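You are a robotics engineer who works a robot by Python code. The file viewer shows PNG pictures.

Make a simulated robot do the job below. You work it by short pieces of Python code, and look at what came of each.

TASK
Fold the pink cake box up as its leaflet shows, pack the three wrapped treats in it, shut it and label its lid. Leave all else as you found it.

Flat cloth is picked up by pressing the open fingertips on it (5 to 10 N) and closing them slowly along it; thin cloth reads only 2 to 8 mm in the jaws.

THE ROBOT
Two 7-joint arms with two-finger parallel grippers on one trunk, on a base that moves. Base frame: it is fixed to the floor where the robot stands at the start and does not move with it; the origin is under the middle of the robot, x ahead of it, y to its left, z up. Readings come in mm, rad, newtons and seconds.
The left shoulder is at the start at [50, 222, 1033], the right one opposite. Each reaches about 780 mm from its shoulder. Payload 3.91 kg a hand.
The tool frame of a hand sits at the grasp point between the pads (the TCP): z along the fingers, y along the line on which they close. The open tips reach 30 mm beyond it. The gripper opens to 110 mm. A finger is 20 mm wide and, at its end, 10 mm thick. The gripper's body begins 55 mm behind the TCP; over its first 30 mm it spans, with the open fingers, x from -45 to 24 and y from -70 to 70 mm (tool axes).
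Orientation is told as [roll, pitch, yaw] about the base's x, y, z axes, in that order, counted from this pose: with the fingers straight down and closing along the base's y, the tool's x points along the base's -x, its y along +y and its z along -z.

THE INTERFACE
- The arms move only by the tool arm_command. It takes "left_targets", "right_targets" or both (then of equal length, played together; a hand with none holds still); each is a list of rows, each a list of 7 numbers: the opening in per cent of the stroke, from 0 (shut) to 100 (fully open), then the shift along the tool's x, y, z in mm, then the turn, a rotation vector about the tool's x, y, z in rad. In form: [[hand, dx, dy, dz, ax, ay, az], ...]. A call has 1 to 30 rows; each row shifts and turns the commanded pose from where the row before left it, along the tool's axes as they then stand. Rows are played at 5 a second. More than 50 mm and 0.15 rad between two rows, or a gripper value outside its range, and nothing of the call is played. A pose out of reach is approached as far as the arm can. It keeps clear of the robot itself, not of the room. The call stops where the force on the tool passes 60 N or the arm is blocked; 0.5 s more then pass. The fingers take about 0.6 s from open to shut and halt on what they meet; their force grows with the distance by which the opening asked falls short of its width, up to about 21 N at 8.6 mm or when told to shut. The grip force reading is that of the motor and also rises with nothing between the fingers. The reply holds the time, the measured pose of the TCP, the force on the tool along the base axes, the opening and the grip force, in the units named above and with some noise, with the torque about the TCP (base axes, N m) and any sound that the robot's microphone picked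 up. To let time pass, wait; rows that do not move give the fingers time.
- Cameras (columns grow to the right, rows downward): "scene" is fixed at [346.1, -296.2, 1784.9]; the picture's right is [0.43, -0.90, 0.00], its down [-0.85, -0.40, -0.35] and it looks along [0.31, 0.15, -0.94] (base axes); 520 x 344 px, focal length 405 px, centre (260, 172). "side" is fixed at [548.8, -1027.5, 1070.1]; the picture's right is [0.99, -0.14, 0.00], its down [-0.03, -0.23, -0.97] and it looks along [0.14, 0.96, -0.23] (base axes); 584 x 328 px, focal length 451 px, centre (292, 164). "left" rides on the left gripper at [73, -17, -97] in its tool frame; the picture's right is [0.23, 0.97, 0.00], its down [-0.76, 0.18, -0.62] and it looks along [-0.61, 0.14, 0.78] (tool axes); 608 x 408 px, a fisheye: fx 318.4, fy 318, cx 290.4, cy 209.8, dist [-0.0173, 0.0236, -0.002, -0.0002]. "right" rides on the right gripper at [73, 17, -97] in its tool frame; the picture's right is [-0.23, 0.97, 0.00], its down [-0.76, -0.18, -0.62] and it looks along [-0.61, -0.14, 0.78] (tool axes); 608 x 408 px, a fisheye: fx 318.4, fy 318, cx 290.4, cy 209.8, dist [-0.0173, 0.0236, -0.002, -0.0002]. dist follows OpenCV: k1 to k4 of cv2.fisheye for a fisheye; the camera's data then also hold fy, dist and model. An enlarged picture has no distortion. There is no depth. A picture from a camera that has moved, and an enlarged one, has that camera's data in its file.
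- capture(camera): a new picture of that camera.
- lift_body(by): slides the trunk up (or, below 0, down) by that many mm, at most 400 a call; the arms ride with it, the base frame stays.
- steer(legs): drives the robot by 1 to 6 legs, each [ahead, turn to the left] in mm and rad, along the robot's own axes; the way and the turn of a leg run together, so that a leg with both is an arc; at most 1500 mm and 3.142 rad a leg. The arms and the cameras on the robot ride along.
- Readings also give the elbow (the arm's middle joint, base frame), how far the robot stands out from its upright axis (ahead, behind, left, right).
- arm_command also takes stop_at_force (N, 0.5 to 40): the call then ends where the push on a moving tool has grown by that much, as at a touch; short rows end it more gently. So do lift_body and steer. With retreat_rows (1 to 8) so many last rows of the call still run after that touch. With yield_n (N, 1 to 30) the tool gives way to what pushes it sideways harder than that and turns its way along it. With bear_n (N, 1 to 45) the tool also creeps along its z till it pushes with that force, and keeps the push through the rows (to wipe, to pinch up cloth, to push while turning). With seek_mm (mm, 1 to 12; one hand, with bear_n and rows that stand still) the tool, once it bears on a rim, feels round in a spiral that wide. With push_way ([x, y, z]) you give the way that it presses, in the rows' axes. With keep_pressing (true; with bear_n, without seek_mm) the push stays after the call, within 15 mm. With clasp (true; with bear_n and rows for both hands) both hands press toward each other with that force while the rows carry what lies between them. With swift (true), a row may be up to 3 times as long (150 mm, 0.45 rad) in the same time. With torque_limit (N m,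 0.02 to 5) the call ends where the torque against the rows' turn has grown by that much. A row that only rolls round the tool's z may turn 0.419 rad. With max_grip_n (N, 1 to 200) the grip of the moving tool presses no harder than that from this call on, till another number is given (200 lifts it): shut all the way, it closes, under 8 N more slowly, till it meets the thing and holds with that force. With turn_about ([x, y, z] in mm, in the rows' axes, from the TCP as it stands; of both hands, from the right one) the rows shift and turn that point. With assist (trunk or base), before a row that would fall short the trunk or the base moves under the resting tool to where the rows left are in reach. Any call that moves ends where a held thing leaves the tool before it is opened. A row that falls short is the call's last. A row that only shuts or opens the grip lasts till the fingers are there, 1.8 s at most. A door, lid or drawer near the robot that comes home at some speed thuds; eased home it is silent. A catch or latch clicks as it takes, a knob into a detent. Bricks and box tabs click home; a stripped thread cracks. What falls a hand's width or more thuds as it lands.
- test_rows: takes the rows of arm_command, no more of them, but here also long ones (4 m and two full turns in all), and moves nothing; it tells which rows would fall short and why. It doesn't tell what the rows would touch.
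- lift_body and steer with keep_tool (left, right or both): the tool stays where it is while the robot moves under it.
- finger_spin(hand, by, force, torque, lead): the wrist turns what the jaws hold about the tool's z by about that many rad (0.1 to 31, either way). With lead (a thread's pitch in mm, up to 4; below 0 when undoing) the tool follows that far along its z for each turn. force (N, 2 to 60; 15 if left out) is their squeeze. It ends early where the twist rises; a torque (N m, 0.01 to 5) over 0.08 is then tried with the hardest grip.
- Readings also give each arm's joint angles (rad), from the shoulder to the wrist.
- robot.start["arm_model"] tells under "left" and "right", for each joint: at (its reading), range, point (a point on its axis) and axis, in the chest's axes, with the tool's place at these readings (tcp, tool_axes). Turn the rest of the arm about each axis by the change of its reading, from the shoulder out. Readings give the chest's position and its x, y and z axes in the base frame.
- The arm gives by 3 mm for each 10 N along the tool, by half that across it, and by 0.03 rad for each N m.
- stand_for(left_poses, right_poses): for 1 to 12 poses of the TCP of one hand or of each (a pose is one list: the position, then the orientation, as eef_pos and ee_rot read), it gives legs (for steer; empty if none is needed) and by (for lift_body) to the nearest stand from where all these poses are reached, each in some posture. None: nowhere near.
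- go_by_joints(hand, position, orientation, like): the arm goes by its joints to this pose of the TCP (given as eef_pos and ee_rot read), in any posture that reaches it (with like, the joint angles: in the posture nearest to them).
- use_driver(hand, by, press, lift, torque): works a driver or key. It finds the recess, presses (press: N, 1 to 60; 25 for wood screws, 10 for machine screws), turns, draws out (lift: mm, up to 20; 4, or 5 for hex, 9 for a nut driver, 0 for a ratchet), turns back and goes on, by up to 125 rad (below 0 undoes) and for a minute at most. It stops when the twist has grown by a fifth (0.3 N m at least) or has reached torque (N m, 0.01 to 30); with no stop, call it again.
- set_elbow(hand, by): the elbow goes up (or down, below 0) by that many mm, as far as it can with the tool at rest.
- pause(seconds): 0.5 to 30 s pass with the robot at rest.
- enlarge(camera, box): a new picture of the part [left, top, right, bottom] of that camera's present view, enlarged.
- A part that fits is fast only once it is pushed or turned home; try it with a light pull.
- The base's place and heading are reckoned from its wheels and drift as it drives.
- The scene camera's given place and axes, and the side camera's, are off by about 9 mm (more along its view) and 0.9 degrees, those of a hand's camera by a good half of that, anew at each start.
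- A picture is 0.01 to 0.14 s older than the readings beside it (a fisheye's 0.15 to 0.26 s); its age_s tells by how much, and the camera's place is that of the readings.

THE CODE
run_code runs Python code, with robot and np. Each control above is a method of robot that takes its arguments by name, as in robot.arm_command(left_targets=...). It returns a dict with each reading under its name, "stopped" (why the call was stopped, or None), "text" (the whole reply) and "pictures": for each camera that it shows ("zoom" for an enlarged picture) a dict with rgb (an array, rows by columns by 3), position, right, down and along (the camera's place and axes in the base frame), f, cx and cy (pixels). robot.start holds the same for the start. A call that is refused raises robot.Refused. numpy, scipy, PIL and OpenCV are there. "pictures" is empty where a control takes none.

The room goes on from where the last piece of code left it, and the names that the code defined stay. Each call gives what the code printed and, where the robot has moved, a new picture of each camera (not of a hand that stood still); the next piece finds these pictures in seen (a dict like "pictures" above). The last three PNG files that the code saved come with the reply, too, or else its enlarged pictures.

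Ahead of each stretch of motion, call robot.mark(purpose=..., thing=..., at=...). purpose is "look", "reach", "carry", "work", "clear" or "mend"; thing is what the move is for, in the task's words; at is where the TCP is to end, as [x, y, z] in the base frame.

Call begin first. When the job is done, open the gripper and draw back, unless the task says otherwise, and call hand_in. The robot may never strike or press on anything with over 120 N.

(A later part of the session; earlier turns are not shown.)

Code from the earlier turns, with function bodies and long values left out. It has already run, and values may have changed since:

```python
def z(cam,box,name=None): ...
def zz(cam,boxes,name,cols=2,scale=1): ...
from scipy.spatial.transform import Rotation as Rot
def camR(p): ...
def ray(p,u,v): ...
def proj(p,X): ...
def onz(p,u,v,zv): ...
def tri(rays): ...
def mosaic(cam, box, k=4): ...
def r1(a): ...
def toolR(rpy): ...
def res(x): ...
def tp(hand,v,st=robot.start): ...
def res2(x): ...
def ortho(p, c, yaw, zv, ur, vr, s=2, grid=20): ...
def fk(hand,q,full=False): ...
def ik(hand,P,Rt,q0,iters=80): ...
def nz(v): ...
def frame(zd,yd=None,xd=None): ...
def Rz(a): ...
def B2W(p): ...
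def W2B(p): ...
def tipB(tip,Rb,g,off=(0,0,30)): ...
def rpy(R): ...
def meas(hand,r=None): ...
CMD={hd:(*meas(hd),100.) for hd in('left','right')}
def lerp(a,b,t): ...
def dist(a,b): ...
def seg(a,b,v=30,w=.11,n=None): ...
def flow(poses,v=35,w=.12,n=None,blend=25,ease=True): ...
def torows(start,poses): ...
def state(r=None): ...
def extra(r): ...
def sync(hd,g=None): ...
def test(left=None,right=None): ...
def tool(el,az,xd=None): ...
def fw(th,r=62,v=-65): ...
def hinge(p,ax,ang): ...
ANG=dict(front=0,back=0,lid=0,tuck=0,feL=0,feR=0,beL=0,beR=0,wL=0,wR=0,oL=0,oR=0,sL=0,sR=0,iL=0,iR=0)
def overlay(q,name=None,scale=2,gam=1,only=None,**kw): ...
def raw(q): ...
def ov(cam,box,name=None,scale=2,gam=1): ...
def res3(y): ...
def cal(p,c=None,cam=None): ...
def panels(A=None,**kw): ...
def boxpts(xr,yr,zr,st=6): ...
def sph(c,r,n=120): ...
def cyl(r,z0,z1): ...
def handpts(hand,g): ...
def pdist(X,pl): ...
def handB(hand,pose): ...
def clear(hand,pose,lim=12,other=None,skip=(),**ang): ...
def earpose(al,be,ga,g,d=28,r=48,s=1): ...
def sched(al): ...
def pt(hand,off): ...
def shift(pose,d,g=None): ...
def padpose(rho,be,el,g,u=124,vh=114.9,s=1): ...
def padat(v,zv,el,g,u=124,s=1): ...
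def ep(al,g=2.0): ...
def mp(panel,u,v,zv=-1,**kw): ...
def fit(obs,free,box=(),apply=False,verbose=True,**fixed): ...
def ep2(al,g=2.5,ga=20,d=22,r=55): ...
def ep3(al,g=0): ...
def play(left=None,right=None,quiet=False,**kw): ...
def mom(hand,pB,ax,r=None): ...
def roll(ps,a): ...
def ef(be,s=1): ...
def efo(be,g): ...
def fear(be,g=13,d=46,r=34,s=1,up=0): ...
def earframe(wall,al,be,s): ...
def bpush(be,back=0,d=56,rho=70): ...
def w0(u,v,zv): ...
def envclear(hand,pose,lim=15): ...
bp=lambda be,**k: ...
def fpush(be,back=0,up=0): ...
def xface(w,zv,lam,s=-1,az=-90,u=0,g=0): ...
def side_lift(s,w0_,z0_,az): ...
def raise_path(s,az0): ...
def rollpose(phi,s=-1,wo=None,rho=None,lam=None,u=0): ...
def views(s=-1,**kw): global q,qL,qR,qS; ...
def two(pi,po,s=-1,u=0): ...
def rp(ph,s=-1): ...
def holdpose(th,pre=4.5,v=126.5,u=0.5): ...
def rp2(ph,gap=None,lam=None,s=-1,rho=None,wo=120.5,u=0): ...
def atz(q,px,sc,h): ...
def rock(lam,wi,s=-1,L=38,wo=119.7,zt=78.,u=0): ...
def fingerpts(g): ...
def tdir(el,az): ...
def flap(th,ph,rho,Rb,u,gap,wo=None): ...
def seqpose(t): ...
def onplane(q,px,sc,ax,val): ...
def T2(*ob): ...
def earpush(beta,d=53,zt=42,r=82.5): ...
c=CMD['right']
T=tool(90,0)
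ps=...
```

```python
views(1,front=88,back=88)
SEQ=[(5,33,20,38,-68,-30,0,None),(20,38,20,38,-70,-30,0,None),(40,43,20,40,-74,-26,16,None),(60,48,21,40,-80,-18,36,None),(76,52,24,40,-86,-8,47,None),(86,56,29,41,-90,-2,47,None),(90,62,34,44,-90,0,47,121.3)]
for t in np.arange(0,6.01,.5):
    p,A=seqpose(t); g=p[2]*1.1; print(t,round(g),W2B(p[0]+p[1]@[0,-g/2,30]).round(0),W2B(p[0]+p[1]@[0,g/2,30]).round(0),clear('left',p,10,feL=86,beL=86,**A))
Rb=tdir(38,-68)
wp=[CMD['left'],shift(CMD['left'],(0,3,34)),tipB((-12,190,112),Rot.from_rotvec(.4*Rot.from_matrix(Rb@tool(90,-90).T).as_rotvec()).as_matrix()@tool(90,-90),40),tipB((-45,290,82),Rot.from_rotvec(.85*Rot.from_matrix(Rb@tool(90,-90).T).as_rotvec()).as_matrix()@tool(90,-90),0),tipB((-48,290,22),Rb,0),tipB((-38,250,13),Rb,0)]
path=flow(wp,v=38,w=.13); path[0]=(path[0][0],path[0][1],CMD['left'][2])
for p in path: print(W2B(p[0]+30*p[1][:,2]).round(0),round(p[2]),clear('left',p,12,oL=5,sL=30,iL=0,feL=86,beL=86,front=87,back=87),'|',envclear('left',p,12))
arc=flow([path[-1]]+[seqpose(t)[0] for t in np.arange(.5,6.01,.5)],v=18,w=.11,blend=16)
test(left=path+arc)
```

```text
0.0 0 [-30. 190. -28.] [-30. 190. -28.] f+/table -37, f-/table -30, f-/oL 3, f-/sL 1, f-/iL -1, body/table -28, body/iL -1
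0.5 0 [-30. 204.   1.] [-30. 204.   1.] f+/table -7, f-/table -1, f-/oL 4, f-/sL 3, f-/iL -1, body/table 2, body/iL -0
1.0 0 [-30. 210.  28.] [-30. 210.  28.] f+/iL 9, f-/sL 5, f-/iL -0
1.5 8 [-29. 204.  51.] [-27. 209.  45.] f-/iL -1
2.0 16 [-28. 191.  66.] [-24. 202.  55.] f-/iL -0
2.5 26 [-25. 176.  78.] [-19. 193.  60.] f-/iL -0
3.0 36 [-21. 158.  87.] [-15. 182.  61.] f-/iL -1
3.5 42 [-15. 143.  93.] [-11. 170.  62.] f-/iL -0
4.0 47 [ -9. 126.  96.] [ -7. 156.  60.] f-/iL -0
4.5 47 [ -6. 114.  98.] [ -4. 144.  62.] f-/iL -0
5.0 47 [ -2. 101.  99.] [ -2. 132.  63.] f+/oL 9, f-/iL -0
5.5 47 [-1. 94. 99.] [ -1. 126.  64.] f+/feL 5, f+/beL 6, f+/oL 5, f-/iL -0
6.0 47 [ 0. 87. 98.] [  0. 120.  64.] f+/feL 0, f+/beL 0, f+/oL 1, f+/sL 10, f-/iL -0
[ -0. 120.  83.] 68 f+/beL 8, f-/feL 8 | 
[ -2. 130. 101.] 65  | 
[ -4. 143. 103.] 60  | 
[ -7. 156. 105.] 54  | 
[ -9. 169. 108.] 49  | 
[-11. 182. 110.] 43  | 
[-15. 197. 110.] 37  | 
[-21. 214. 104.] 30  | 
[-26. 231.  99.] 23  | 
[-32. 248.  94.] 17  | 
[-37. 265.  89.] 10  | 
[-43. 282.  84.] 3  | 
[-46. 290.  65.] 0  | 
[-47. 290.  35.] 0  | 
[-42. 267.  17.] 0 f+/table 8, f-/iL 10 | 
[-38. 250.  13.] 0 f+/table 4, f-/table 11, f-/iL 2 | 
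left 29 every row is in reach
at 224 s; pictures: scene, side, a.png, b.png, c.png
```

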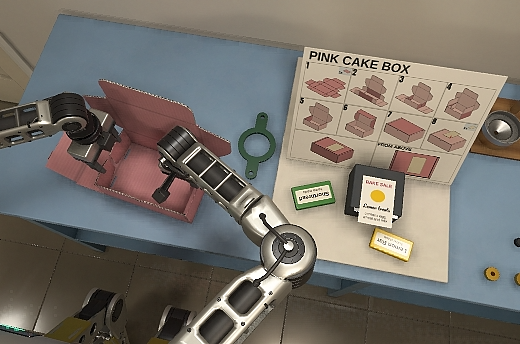

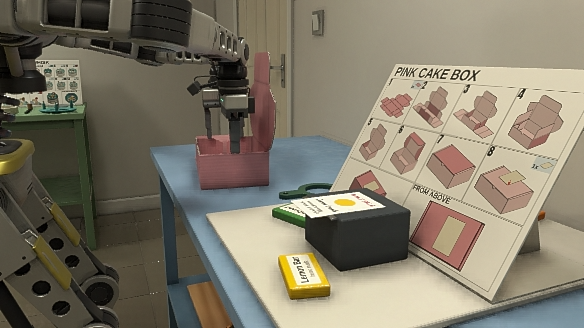

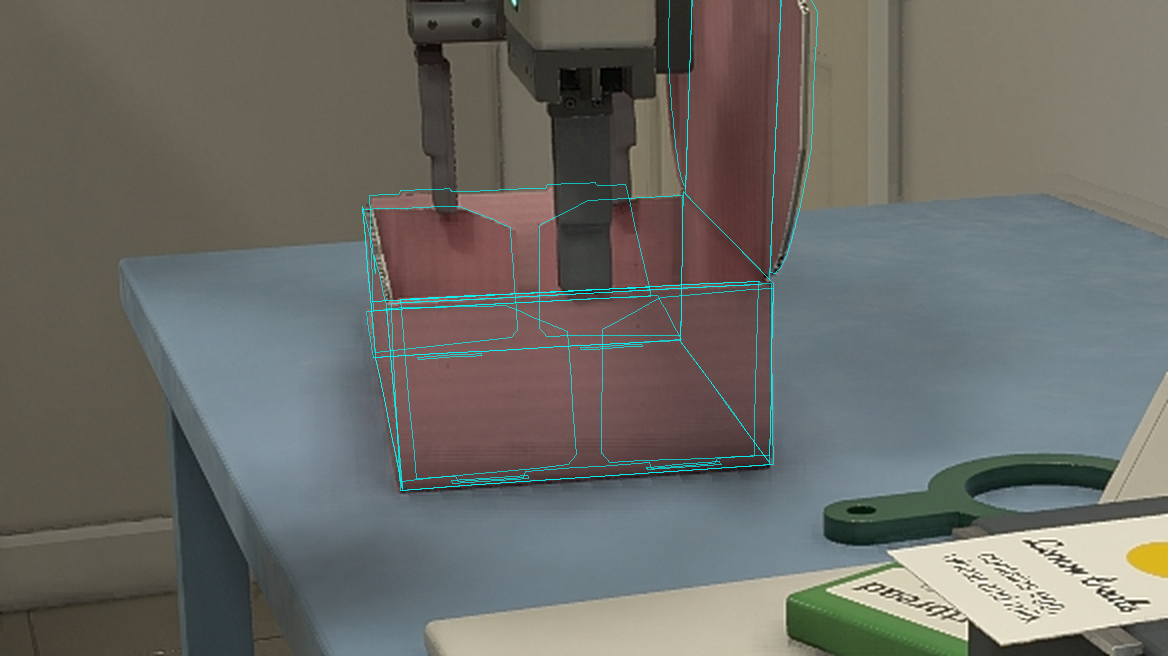

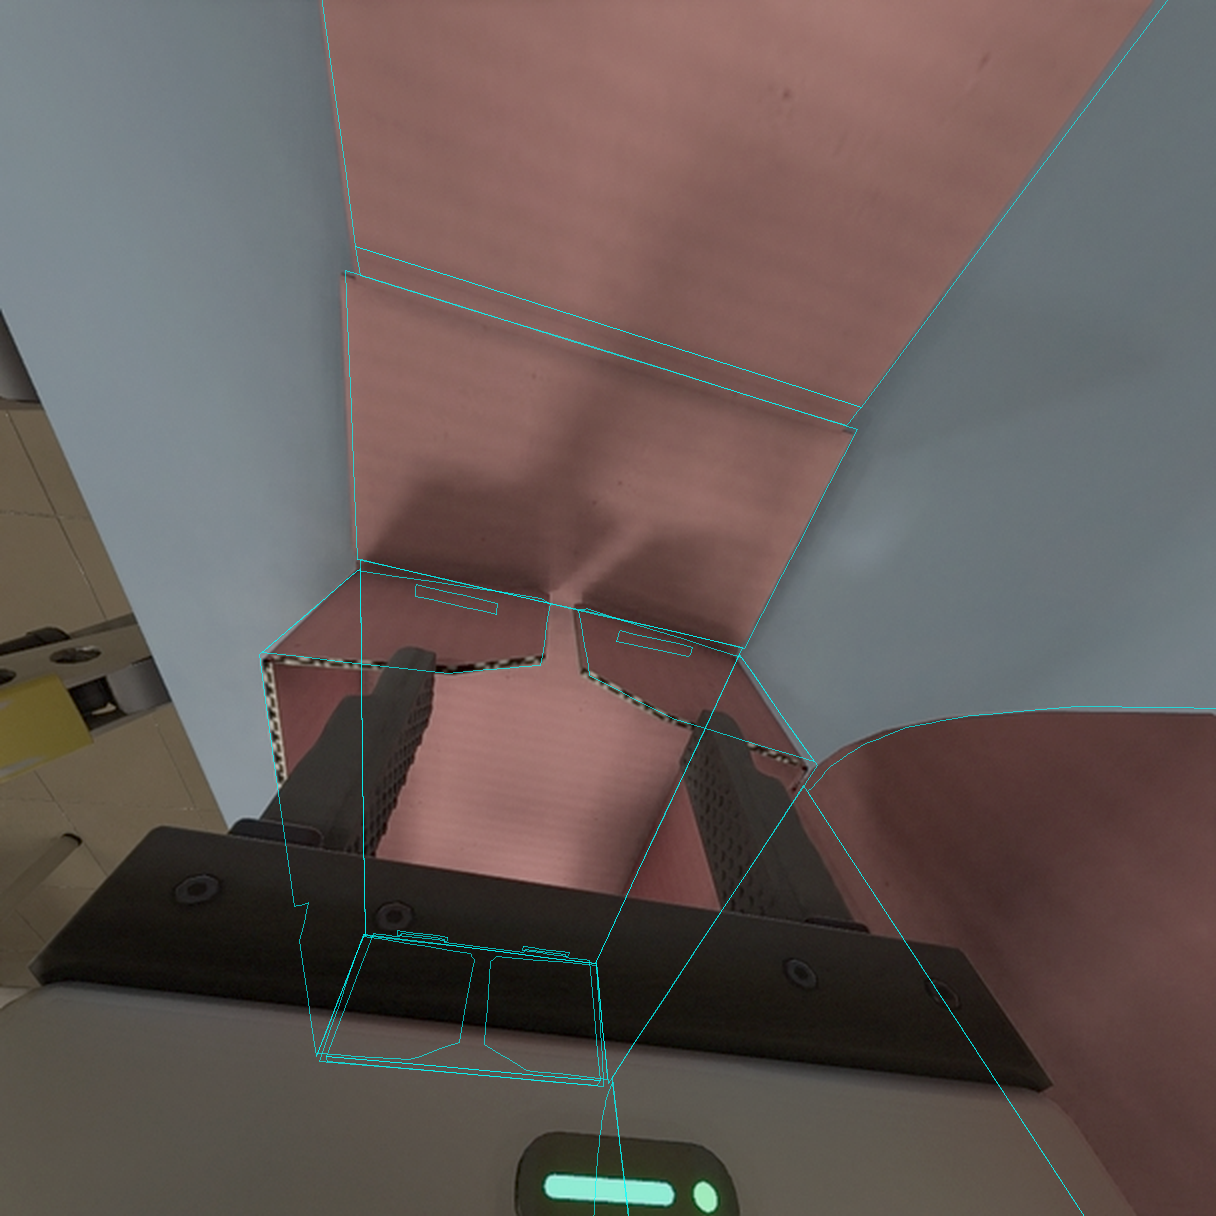

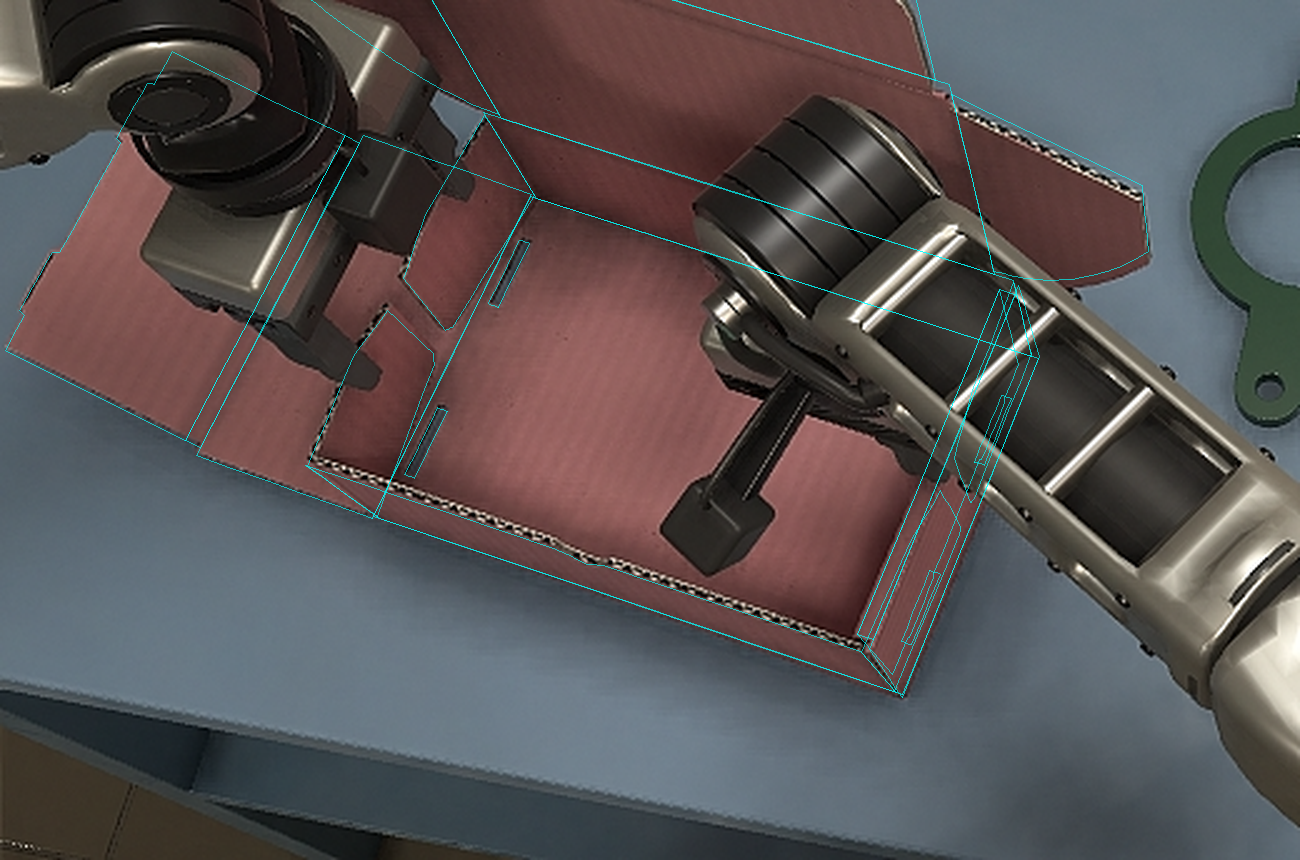

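```python
wp[-2]=tipB((-48,294,22),Rb,0); wp[-1]=tipB((-40,258,15),Rb,0)
path=flow(wp,v=38,w=.13); path[0]=(path[0][0],path[0][1],CMD['left'][2])
robot.mark(purpose='reach',thing='left side wall of the cake box',at=[float(x) for x in wp[-1][0]])
r=play(left=path); sync('left',0)
arc=flow([CMD['left'],tipB((-33,228,15),Rb,0)]+[seqpose(t)[0] for t in np.arange(1,6.01,.5)],v=18,w=.11,blend=16)
robot.mark(purpose='work',thing='left side wall of the cake box',at=[float(x) for x in arc[-1][0]])
r=play(left=arc,stop_at_force=8)
ANG.update(oL=90,sL=40,iL=22,feL=89,beL=89,front=86.5,back=86.5)
views(1)
```

```text
left joints allow a turn about the tool's z of: [2.618, -3.84] | stops so far: 1, the hardest at 62 N
left tipB [-39.6 254.9  14.3] F_B [0.8 0.6 0.1] T [0.03, 0.0, 0.01] gap 0.1 gf 16.4 off cmd [ 0.4 -3.  -0.7] 0.003 q [0.686, 1.065, -1.079, 1.484, 2.168, -0.859, -0.456]
right tipB [   1.8 -113.2   78.6] F_B [-6.7 -3.2 24.1] T [-0.14, 0.16, -0.01] gap 0.3 gf 16.3 off cmd [0.2 0.1 0. ] 0.003 q [1.466, 0.632, -1.66, 1.663, -1.67, 1.431, -1.991]
left joints allow a turn about the tool's z of: [3.316, -2.967] | stops so far: 1, the hardest at 62 N
left tipB [  1.1 106.1  82.4] F_B [0.3 2.8 0. ] T [-0.05, -0.01, -0.03] gap 47.0 gf 0.0 off cmd [1.  2.5 1.4] 0.003 q [1.11, 0.686, -1.304, 1.401, 1.974, -1.098, 0.354]
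right tipB [   1.2 -113.3   79.8] F_B [-3.3 -2.2 23.1] T [-0.12, 0.12, -0.05] gap 0.3 gf 16.4 off cmd [-0.5 -0.1  1.2] 0.002 q [1.461, 0.63, -1.662, 1.662, -1.676, 1.424, -1.99]
at 236 s; pictures: scene, left, side, a.png, b.png, c.png
```

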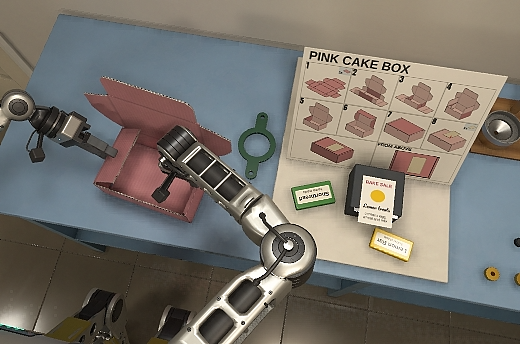

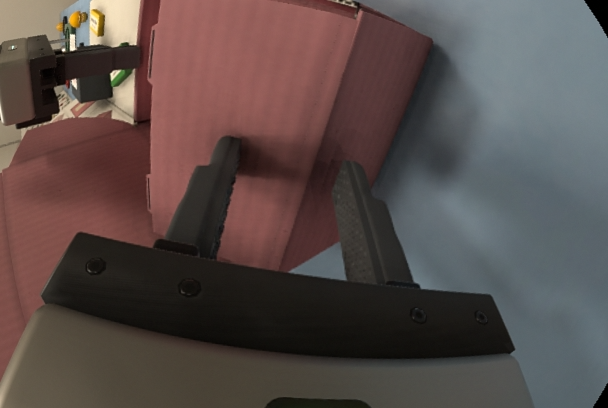

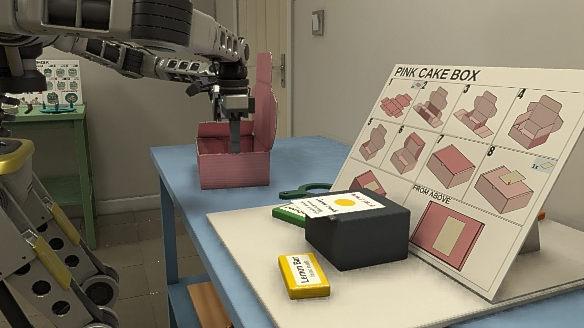

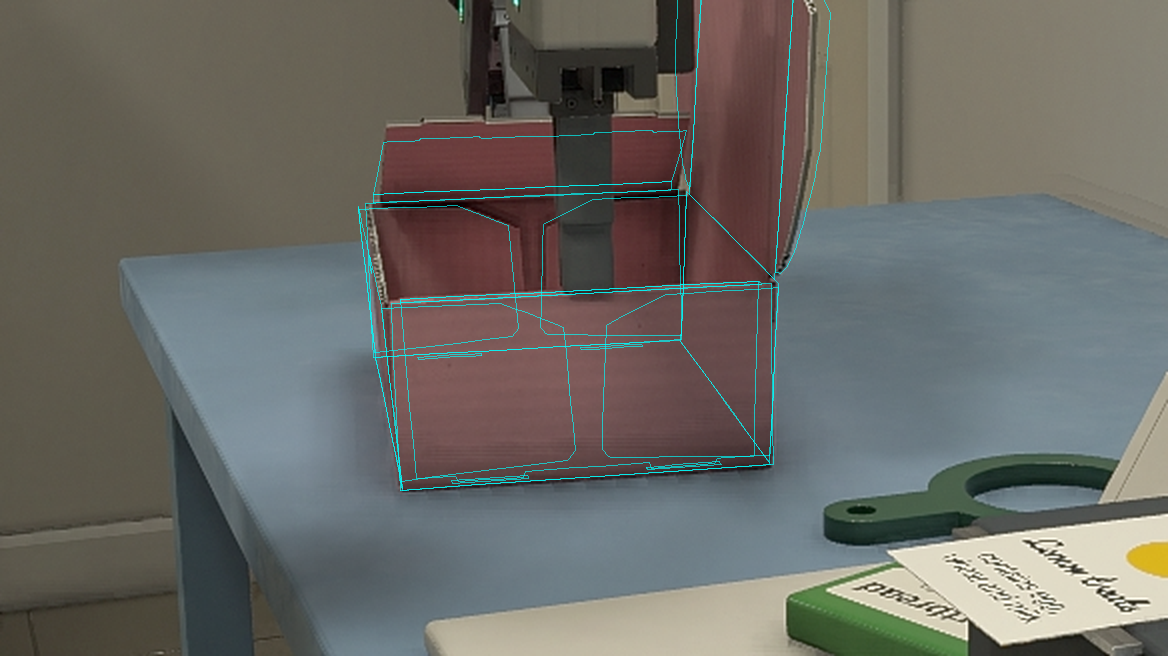

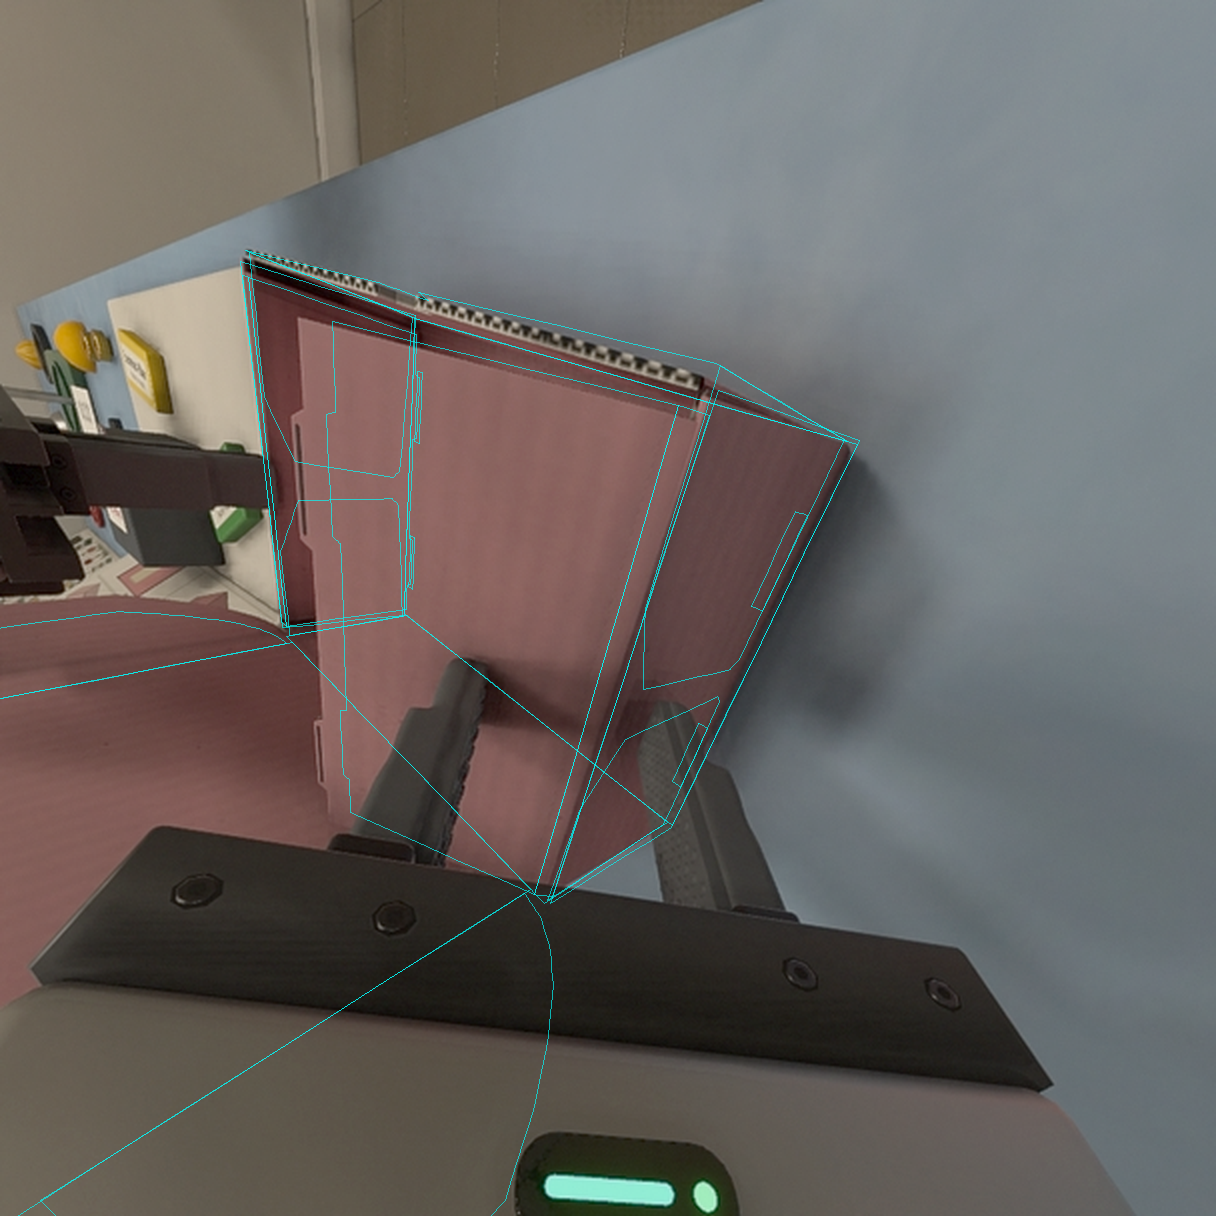

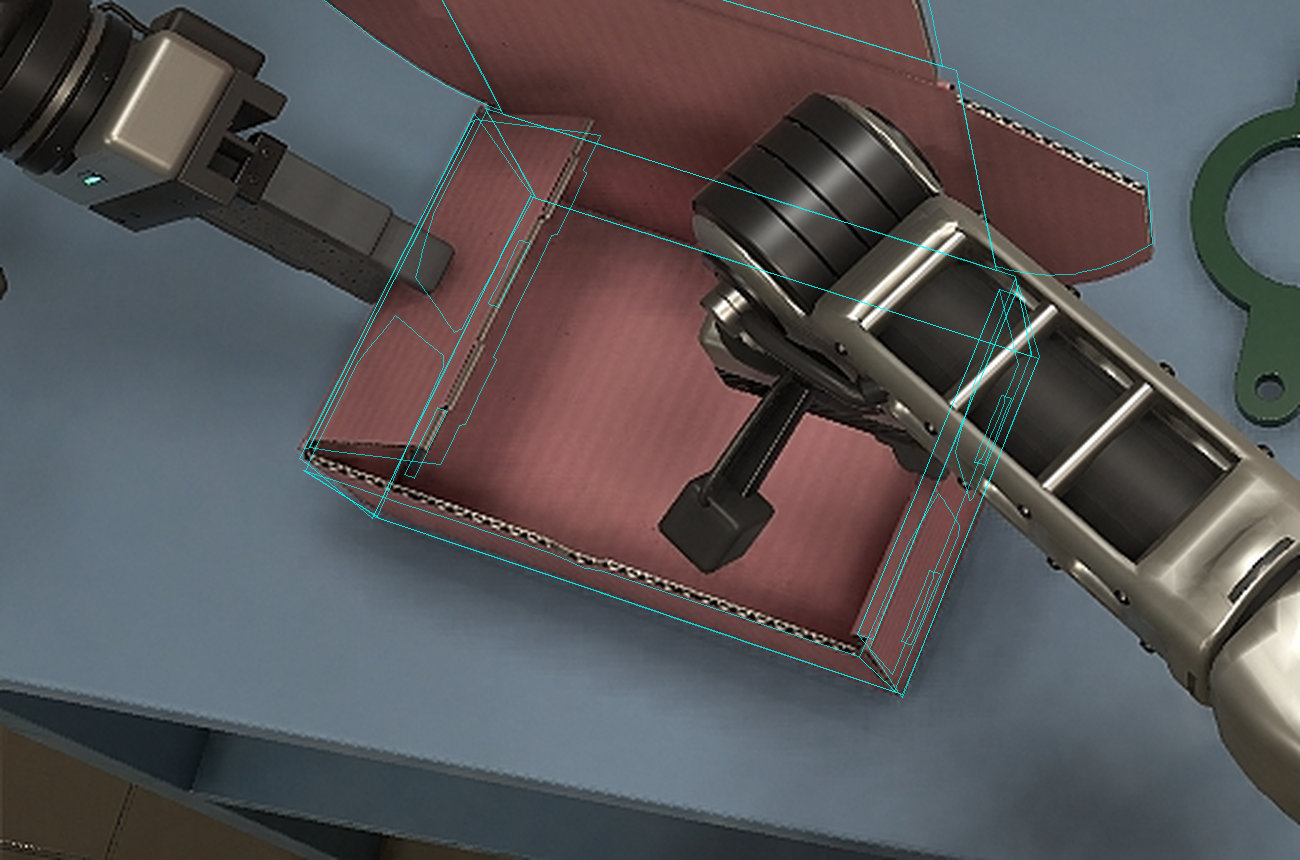

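```python
sync('left',CMD['left'][2])
S=dict(s=1)
ps=[rp2(68,50,rho=35.5,**S),rp2(78,53,rho=38,**S),rp2(88,53,**S),rp2(98,53,**S),rp2(108,53,**S),rp2(118,lam=32,**S),rp2(127,lam=27,**S),rp2(135,lam=21,rho=42,**S),rp2(142,lam=15,rho=46,**S),rp2(149,lam=9,rho=50,**S),rp2(154,lam=4,rho=54,**S),rp2(158,lam=0,rho=57,wo=120.2,**S)]
a=CMD['left']
for p in ps:
    g=p[2]*1.1; print(round(g,1),W2B(p[0]+p[1]@[0,-g/2,30]).round(1),W2B(p[0]+p[1]@[0,g/2,30]).round(1),np.round(dist(a,p),3),clear('left',p,15,other=CMD['right'],skip=('iL','oL','sL','feL','beL'))); a=p
zt=W2B(ps[-1][0]+30*ps[-1][1][:,2])[2]
robot.mark(purpose='work',thing='left inner wall of the cake box',at=[float(x) for x in tipB((0,115,zt),tool(90,0),0)[0]])
r=play(left=ps,stop_at_force=10)
if not r['stopped']:
    ps=[two((w,zt+.1*i),(119.8,zt+.1*i),s=1) for i,w in enumerate((96,102,107,112))]
    e=tipB((0,115.5,zt+.4),tool(90,0),0); r=play(left=ps+[e]*3)
ANG.update(sL=90,iL=90,front=88,back=88)
q=ov('side',[165,100,305,220]); overlay(q,'a.png',gam=.8)
q1=ov('left',[210,0,400,200],'b.png',gam=.5)
```

```text
50.0 [ 0.  83.7 95.9] [  0.  120.5  62. ] [5.756 0.058] 
53.0 [ 0.  78.7 90.7] [  0.  120.5  58.1] [5.27  0.081] 
53.0 [ 0.  76.5 84.2] [  0.  120.5  54.7] [4.632 0.073] 
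53.0 [-0.  75.8 77.4] [ -0.  120.5  48.9] [6.001 0.023] 
53.0 [ 0.  76.4 70.6] [  0.  120.5  41.2] [7.625 0.019] 
50.0 [ 0.  78.1 63.9] [  0.  120.5  37.4] [4.833 0.028] 
44.7 [-0.  80.7 58.1] [ -0.  120.5  37.8] [1.67  0.087] 
41.0 [ 0.  82.2 51.9] [  0.  120.5  37.2] [3.011 0.105] 
38.6 [-0.  83.2 45. ] [ -0.  120.5  35. ] [4.389 0.105] 
35.5 [-0.  85.5 37.9] [  0.  120.5  32.4] [4.606 0.105] 
33.2 [-0.  87.4 31.9] [  0.  120.5  29.6] [4.422 0.087] 
30.6 [-0.  89.6 27.3] [ -0.  120.2  27.3] [3.554 0.07 ] 
left joints allow a turn about the tool's z of: [3.665, -2.269] | stops so far: 1, the hardest at 62 N | stopped in row 10 (left hand): the force on the tool changed by as much as was asked; the commanded pose now lies on the row's line, as far along as the tool got
STOPPED stopped in row 10 (left hand): the force on the tool changed by as much as was asked; the commanded pose now lies on the row's line, as far along as the tool got 
left tipB [  1.4 101.   46.7] F_B [ 1.   3.5 -0.8] T [0.04, -0.06, 0.0] gap 37.4 gf 4.4 off cmd [0. 0. 0.] 0.0 q [1.274, 0.55, -1.531, 1.445, 1.621, -1.162, 0.719]
right tipB [   1.3 -113.4   79.8] F_B [-4.1 -2.9 24.7] T [-0.12, 0.14, 0.03] gap 0.3 gf 16.3 off cmd [-0.4 -0.3  1.2] 0.002 q [1.459, 0.628, -1.662, 1.66, -1.677, 1.422, -1.991]
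at 238 s; pictures: scene, left, side, a.png, b.png
```

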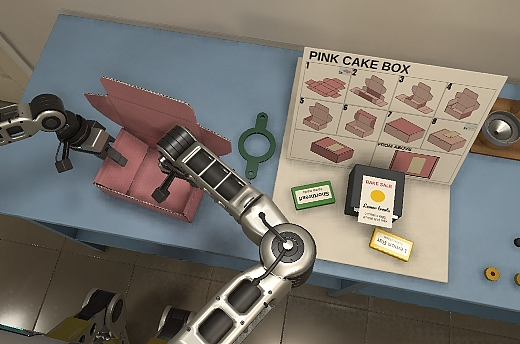

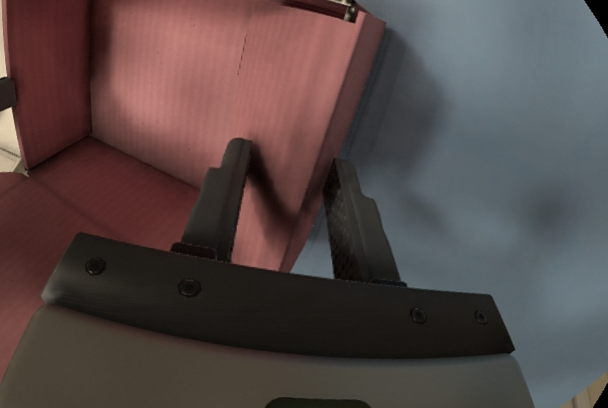

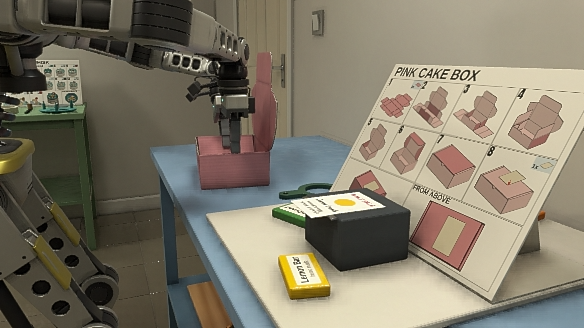

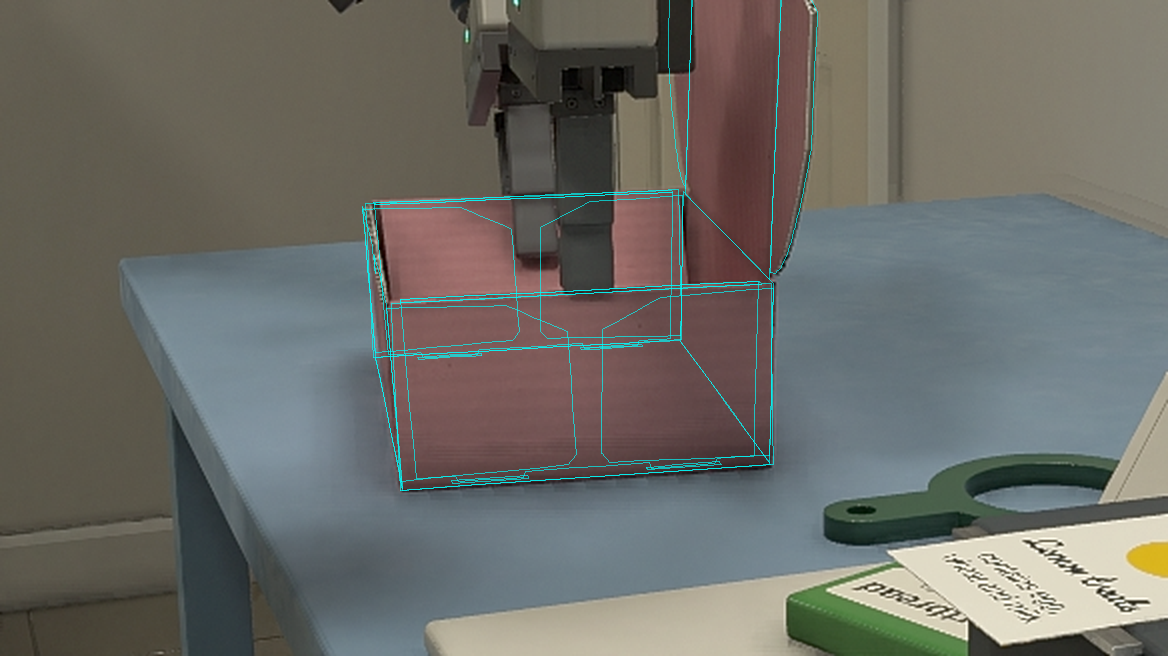

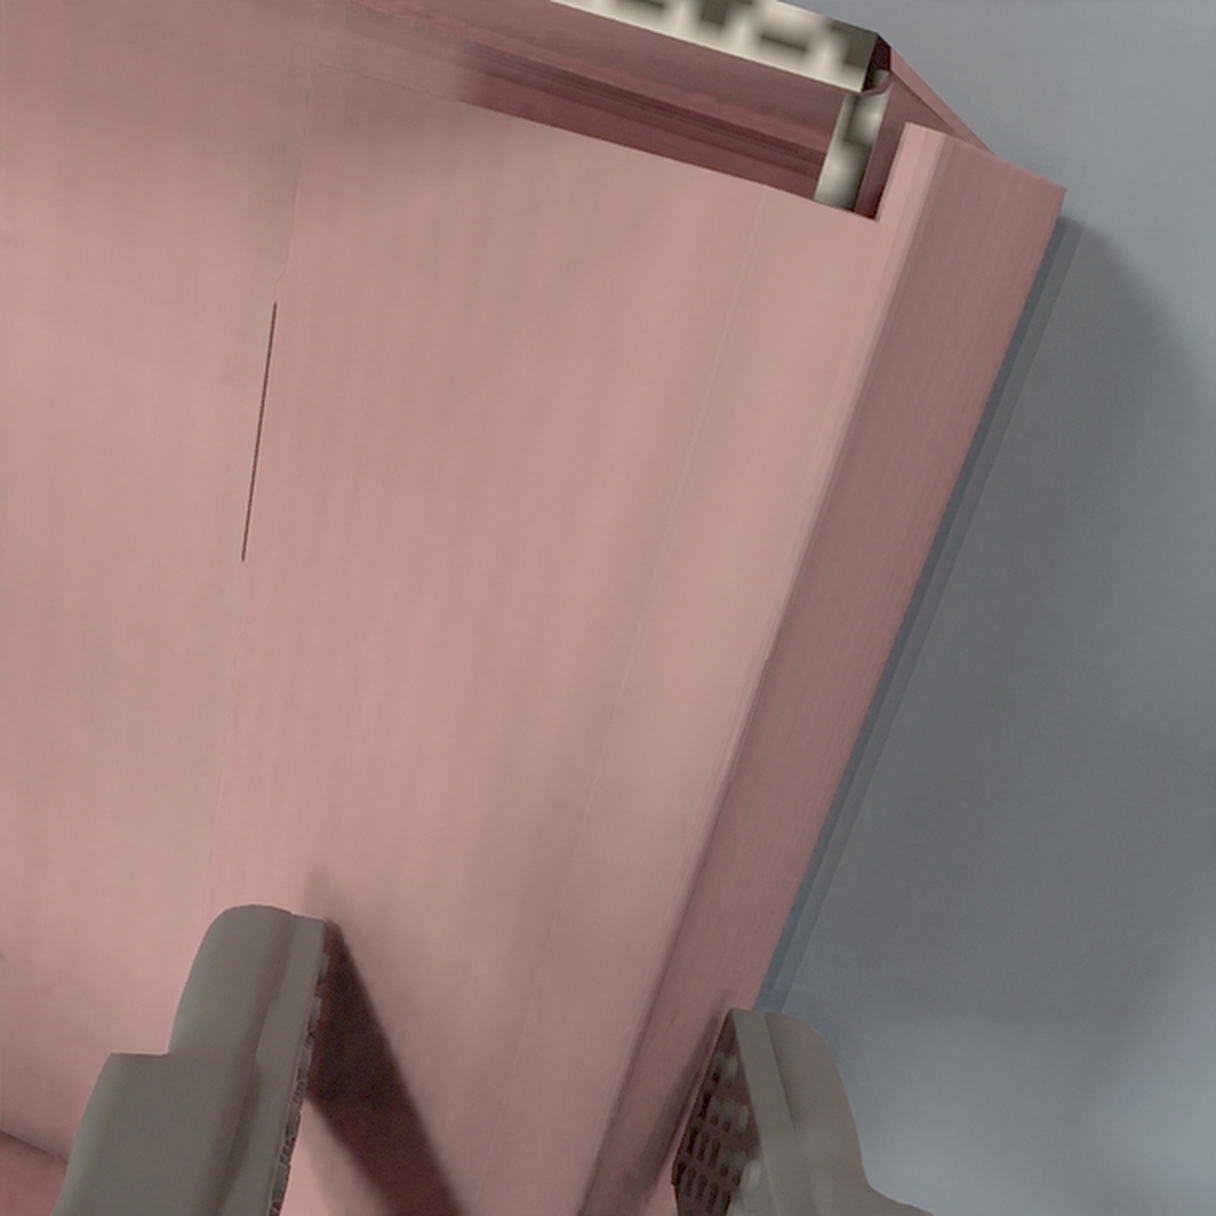

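```python
print(pt('left',(0,-18.7,30)).round(1),pt('left',(0,18.7,30)).round(1))
ps=[rp2(141,lam=13,rho=41,**S),rp2(148,lam=6,rho=44,**S),rock(0,88.5,s=1,L=47,wo=120.3),rock(4,87.5,s=1,L=52,wo=120),rock(6,89,s=1,L=55,wo=119.8)]
ps2=[rock(5,95,s=1,L=55),rock(3.5,101,s=1,L=55),rock(2,106.5,s=1,L=55),rock(.5,112,s=1,L=55)]
e=tipB((0,115.5,23.5),tool(90,0),0); ps2+=[e]*3
a=CMD['left']
for p in ps+ps2:
    g=p[2]*1.1; print(round(g,1),W2B(p[0]+p[1]@[0,-g/2,30]).round(1),W2B(p[0]+p[1]@[0,g/2,30]).round(1),np.round(dist(a,p),3),clear('left',p,15,other=CMD['right'],skip=('iL','oL','sL','feL','beL'))); a=p
r=play(left=ps,stop_at_force=16)
if not r['stopped']: r=play(left=ps2)
q=ov('side',[165,100,305,220]); overlay(q,'a.png',gam=.8)
q1=ov('left',[230,0,400,180],'b.png',gam=.5)
```

```text
[ 1.4 83.7 53.7] [  1.4 118.4  39.7]
35.6 [ 0.  85.8 49.4] [  0.  120.5  41.4] [2.759 0.156] 
32.7 [ 0.  88.  43.5] [  0.  120.5  40.1] [3.911 0.122] 
31.8 [-0.  88.5 31. ] [ -0.  120.3  31. ] [11.047  0.105] 
36.2 [-0.  87.5 23.6] [ -0.  123.6  26.1] [6.279 0.07 ] 
36.8 [-0.  89.  19.5] [ -0.  125.5  23.3] [3.636 0.035] 
29.6 [ 0.  95.  20.6] [  0.  124.5  23.2] [3.051 0.017] 
22.1 [  0.  101.   21.8] [ -0.  123.1  23.1] [3.117 0.026] 
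15.1 [  0.  106.5  22.5] [ -0.  121.6  23. ] [2.841 0.026] 
8.2 [  0.  112.   22.9] [ -0.  120.2  23. ] [2.824 0.026] 
0.0 [  0.  115.5  23.5] [  0.  115.5  23.5] [0.627 0.009] 
0.0 [  0.  115.5  23.5] [  0.  115.5  23.5] [0. 0.] 
0.0 [  0.  115.5  23.5] [  0.  115.5  23.5] [0. 0.] 
Traceback (most recent call last):
  File "code108", line 8, in <module>
    r=play(left=ps,stop_at_force=16)
  File "code40", line 7, in play
    r=robot.arm_command(**args,**kw); LAST.update(r)
Refused: row 1 steps farther than a row can; nothing moved
at 238 s; pictures: scene, side
```

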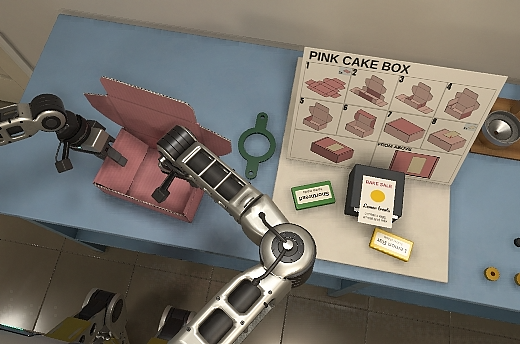

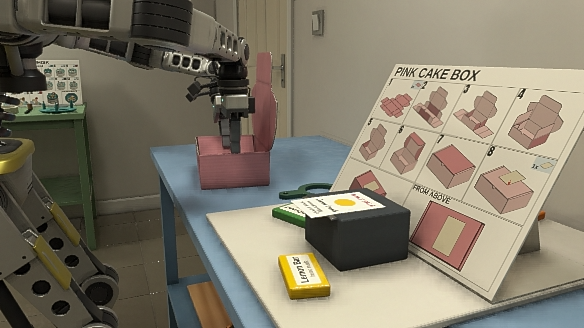

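```python
ps=[rp2(138,lam=17,rho=40.5,**S),rp2(143,lam=11,rho=41.5,**S),rp2(148,lam=5,rho=44,**S),rock(0,88.5,s=1,L=46,wo=120.3),rock(4,87.5,s=1,L=52,wo=120),rock(6,89,s=1,L=55,wo=119.8)]
r=play(left=ps,stop_at_force=16)
if not r['stopped']: r=play(left=ps2)
q=ov('side',[165,100,305,220]); overlay(q,'a.png',gam=.8)
q1=ov('left',[230,0,400,180],'b.png',gam=.5)
```

```text
left joints allow a turn about the tool's z of: [4.014, -2.094] | stops so far: 1, the hardest at 62 N
left tipB [ -1.5 106.3  22.2] F_B [ 0.6 -0.5  4.5] T [-0.03, -0.02, -0.03] gap 36.8 gf 1.1 off cmd [-1.5 -0.9  0.8] 0.003 q [1.391, 0.286, -1.749, 1.347, 1.393, -1.4, 0.997]
right tipB [   1.3 -113.3   79.8] F_B [-3.5 -2.7 24.4] T [-0.12, 0.13, 0.01] gap 0.3 gf 16.0 off cmd [-0.4 -0.2  1.2] 0.002 q [1.459, 0.628, -1.663, 1.658, -1.679, 1.421, -1.991]
left_mean force: [-0.57, -2.23, 0.72] | right_mean force: [-3.52, -2.36, 24.12] | left joints allow a turn about the tool's z of: [3.84, -2.094] | stops so far: 1, the hardest at 62 N
left tipB [ -1.9 114.4  25.1] F_B [-1.5 -1.5  0.6] T [-0.06, -0.05, -0.24] gap 8.7 gf 20.8 off cmd [-1.9 -1.   1.6] 0.003 q [1.37, 0.374, -1.703, 1.391, 1.422, -1.339, 0.932]
right tipB [   1.4 -113.1   79.8] F_B [-2.8 -2.5 24.1] T [-0.1, 0.15, -0.02] gap 0.3 gf 15.6 off cmd [-0.3  0.1  1.2] 0.002 q [1.459, 0.628, -1.662, 1.658, -1.679, 1.421, -1.99]
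at 242 s; pictures: scene, left, side, a.png, b.png
```

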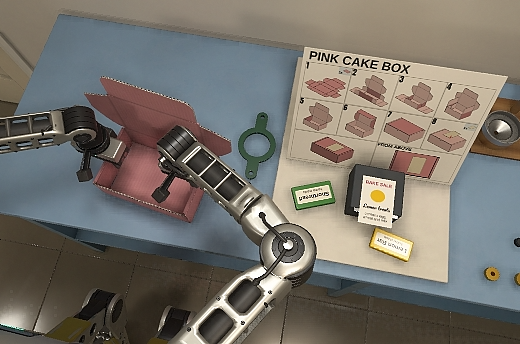

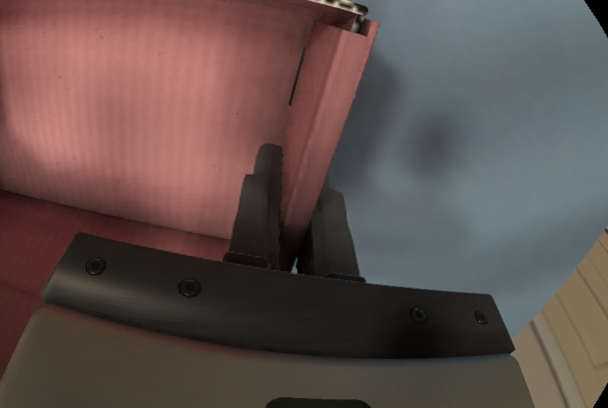

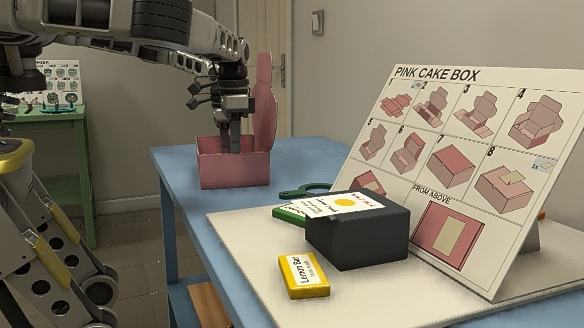

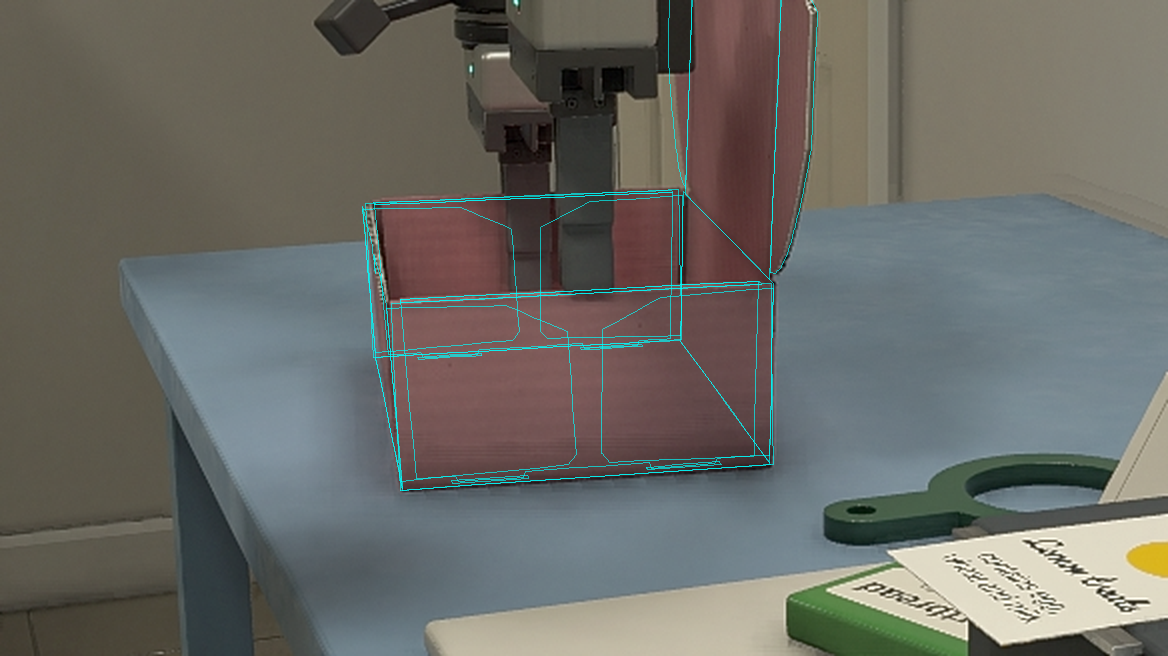

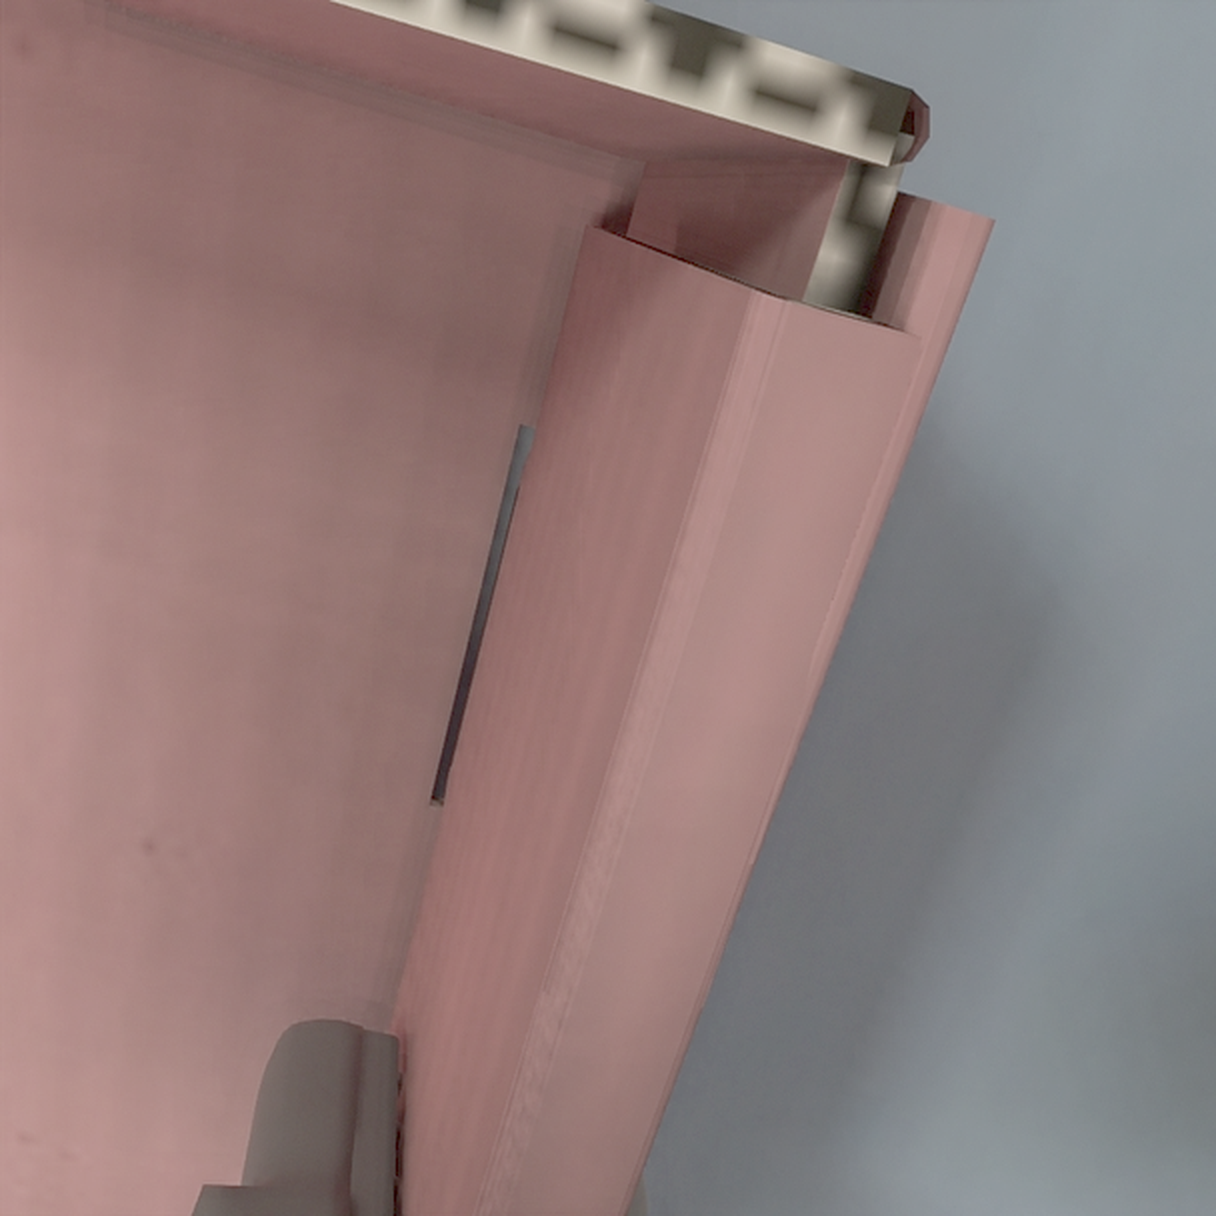

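```python
c=CMD['left']
r=play(left=[shift(c,(0,d,0),0) for d in (1,2,3,4,4,4,4,4,4)],bear_n=35)
q=ov('side',[190,125,280,195],'a.png',gam=.6)
q1=ov('left',[230,0,400,180],'b.png',gam=.5)
```

```text
left_mean force: [-4.62, -5.27, 29.68] | right_mean force: [0.57, -0.57, 23.99] | left joints allow a turn about the tool's z of: [3.84, -2.094] | heard: click, click | stops so far: 1, the hardest at 62 N
left tipB [  0.3 114.1  15.2] F_B [-3.1 -5.6 30. ] T [0.15, -0.02, -0.23] gap 9.6 gf 21.1 off cmd [0. 0. 0.] 0.0 q [1.347, 0.37, -1.703, 1.372, 1.4, -1.316, 0.922]
right tipB [   1.4 -113.1   79.8] F_B [ 1.4 -0.8 23.4] T [-0.07, 0.06, 0.01] gap 0.3 gf 15.9 off cmd [-0.5 -0.   1.2] 0.011 q [1.456, 0.628, -1.663, 1.658, -1.684, 1.414, -1.99]
at 244 s; pictures: scene, left, side, a.png, b.png
```

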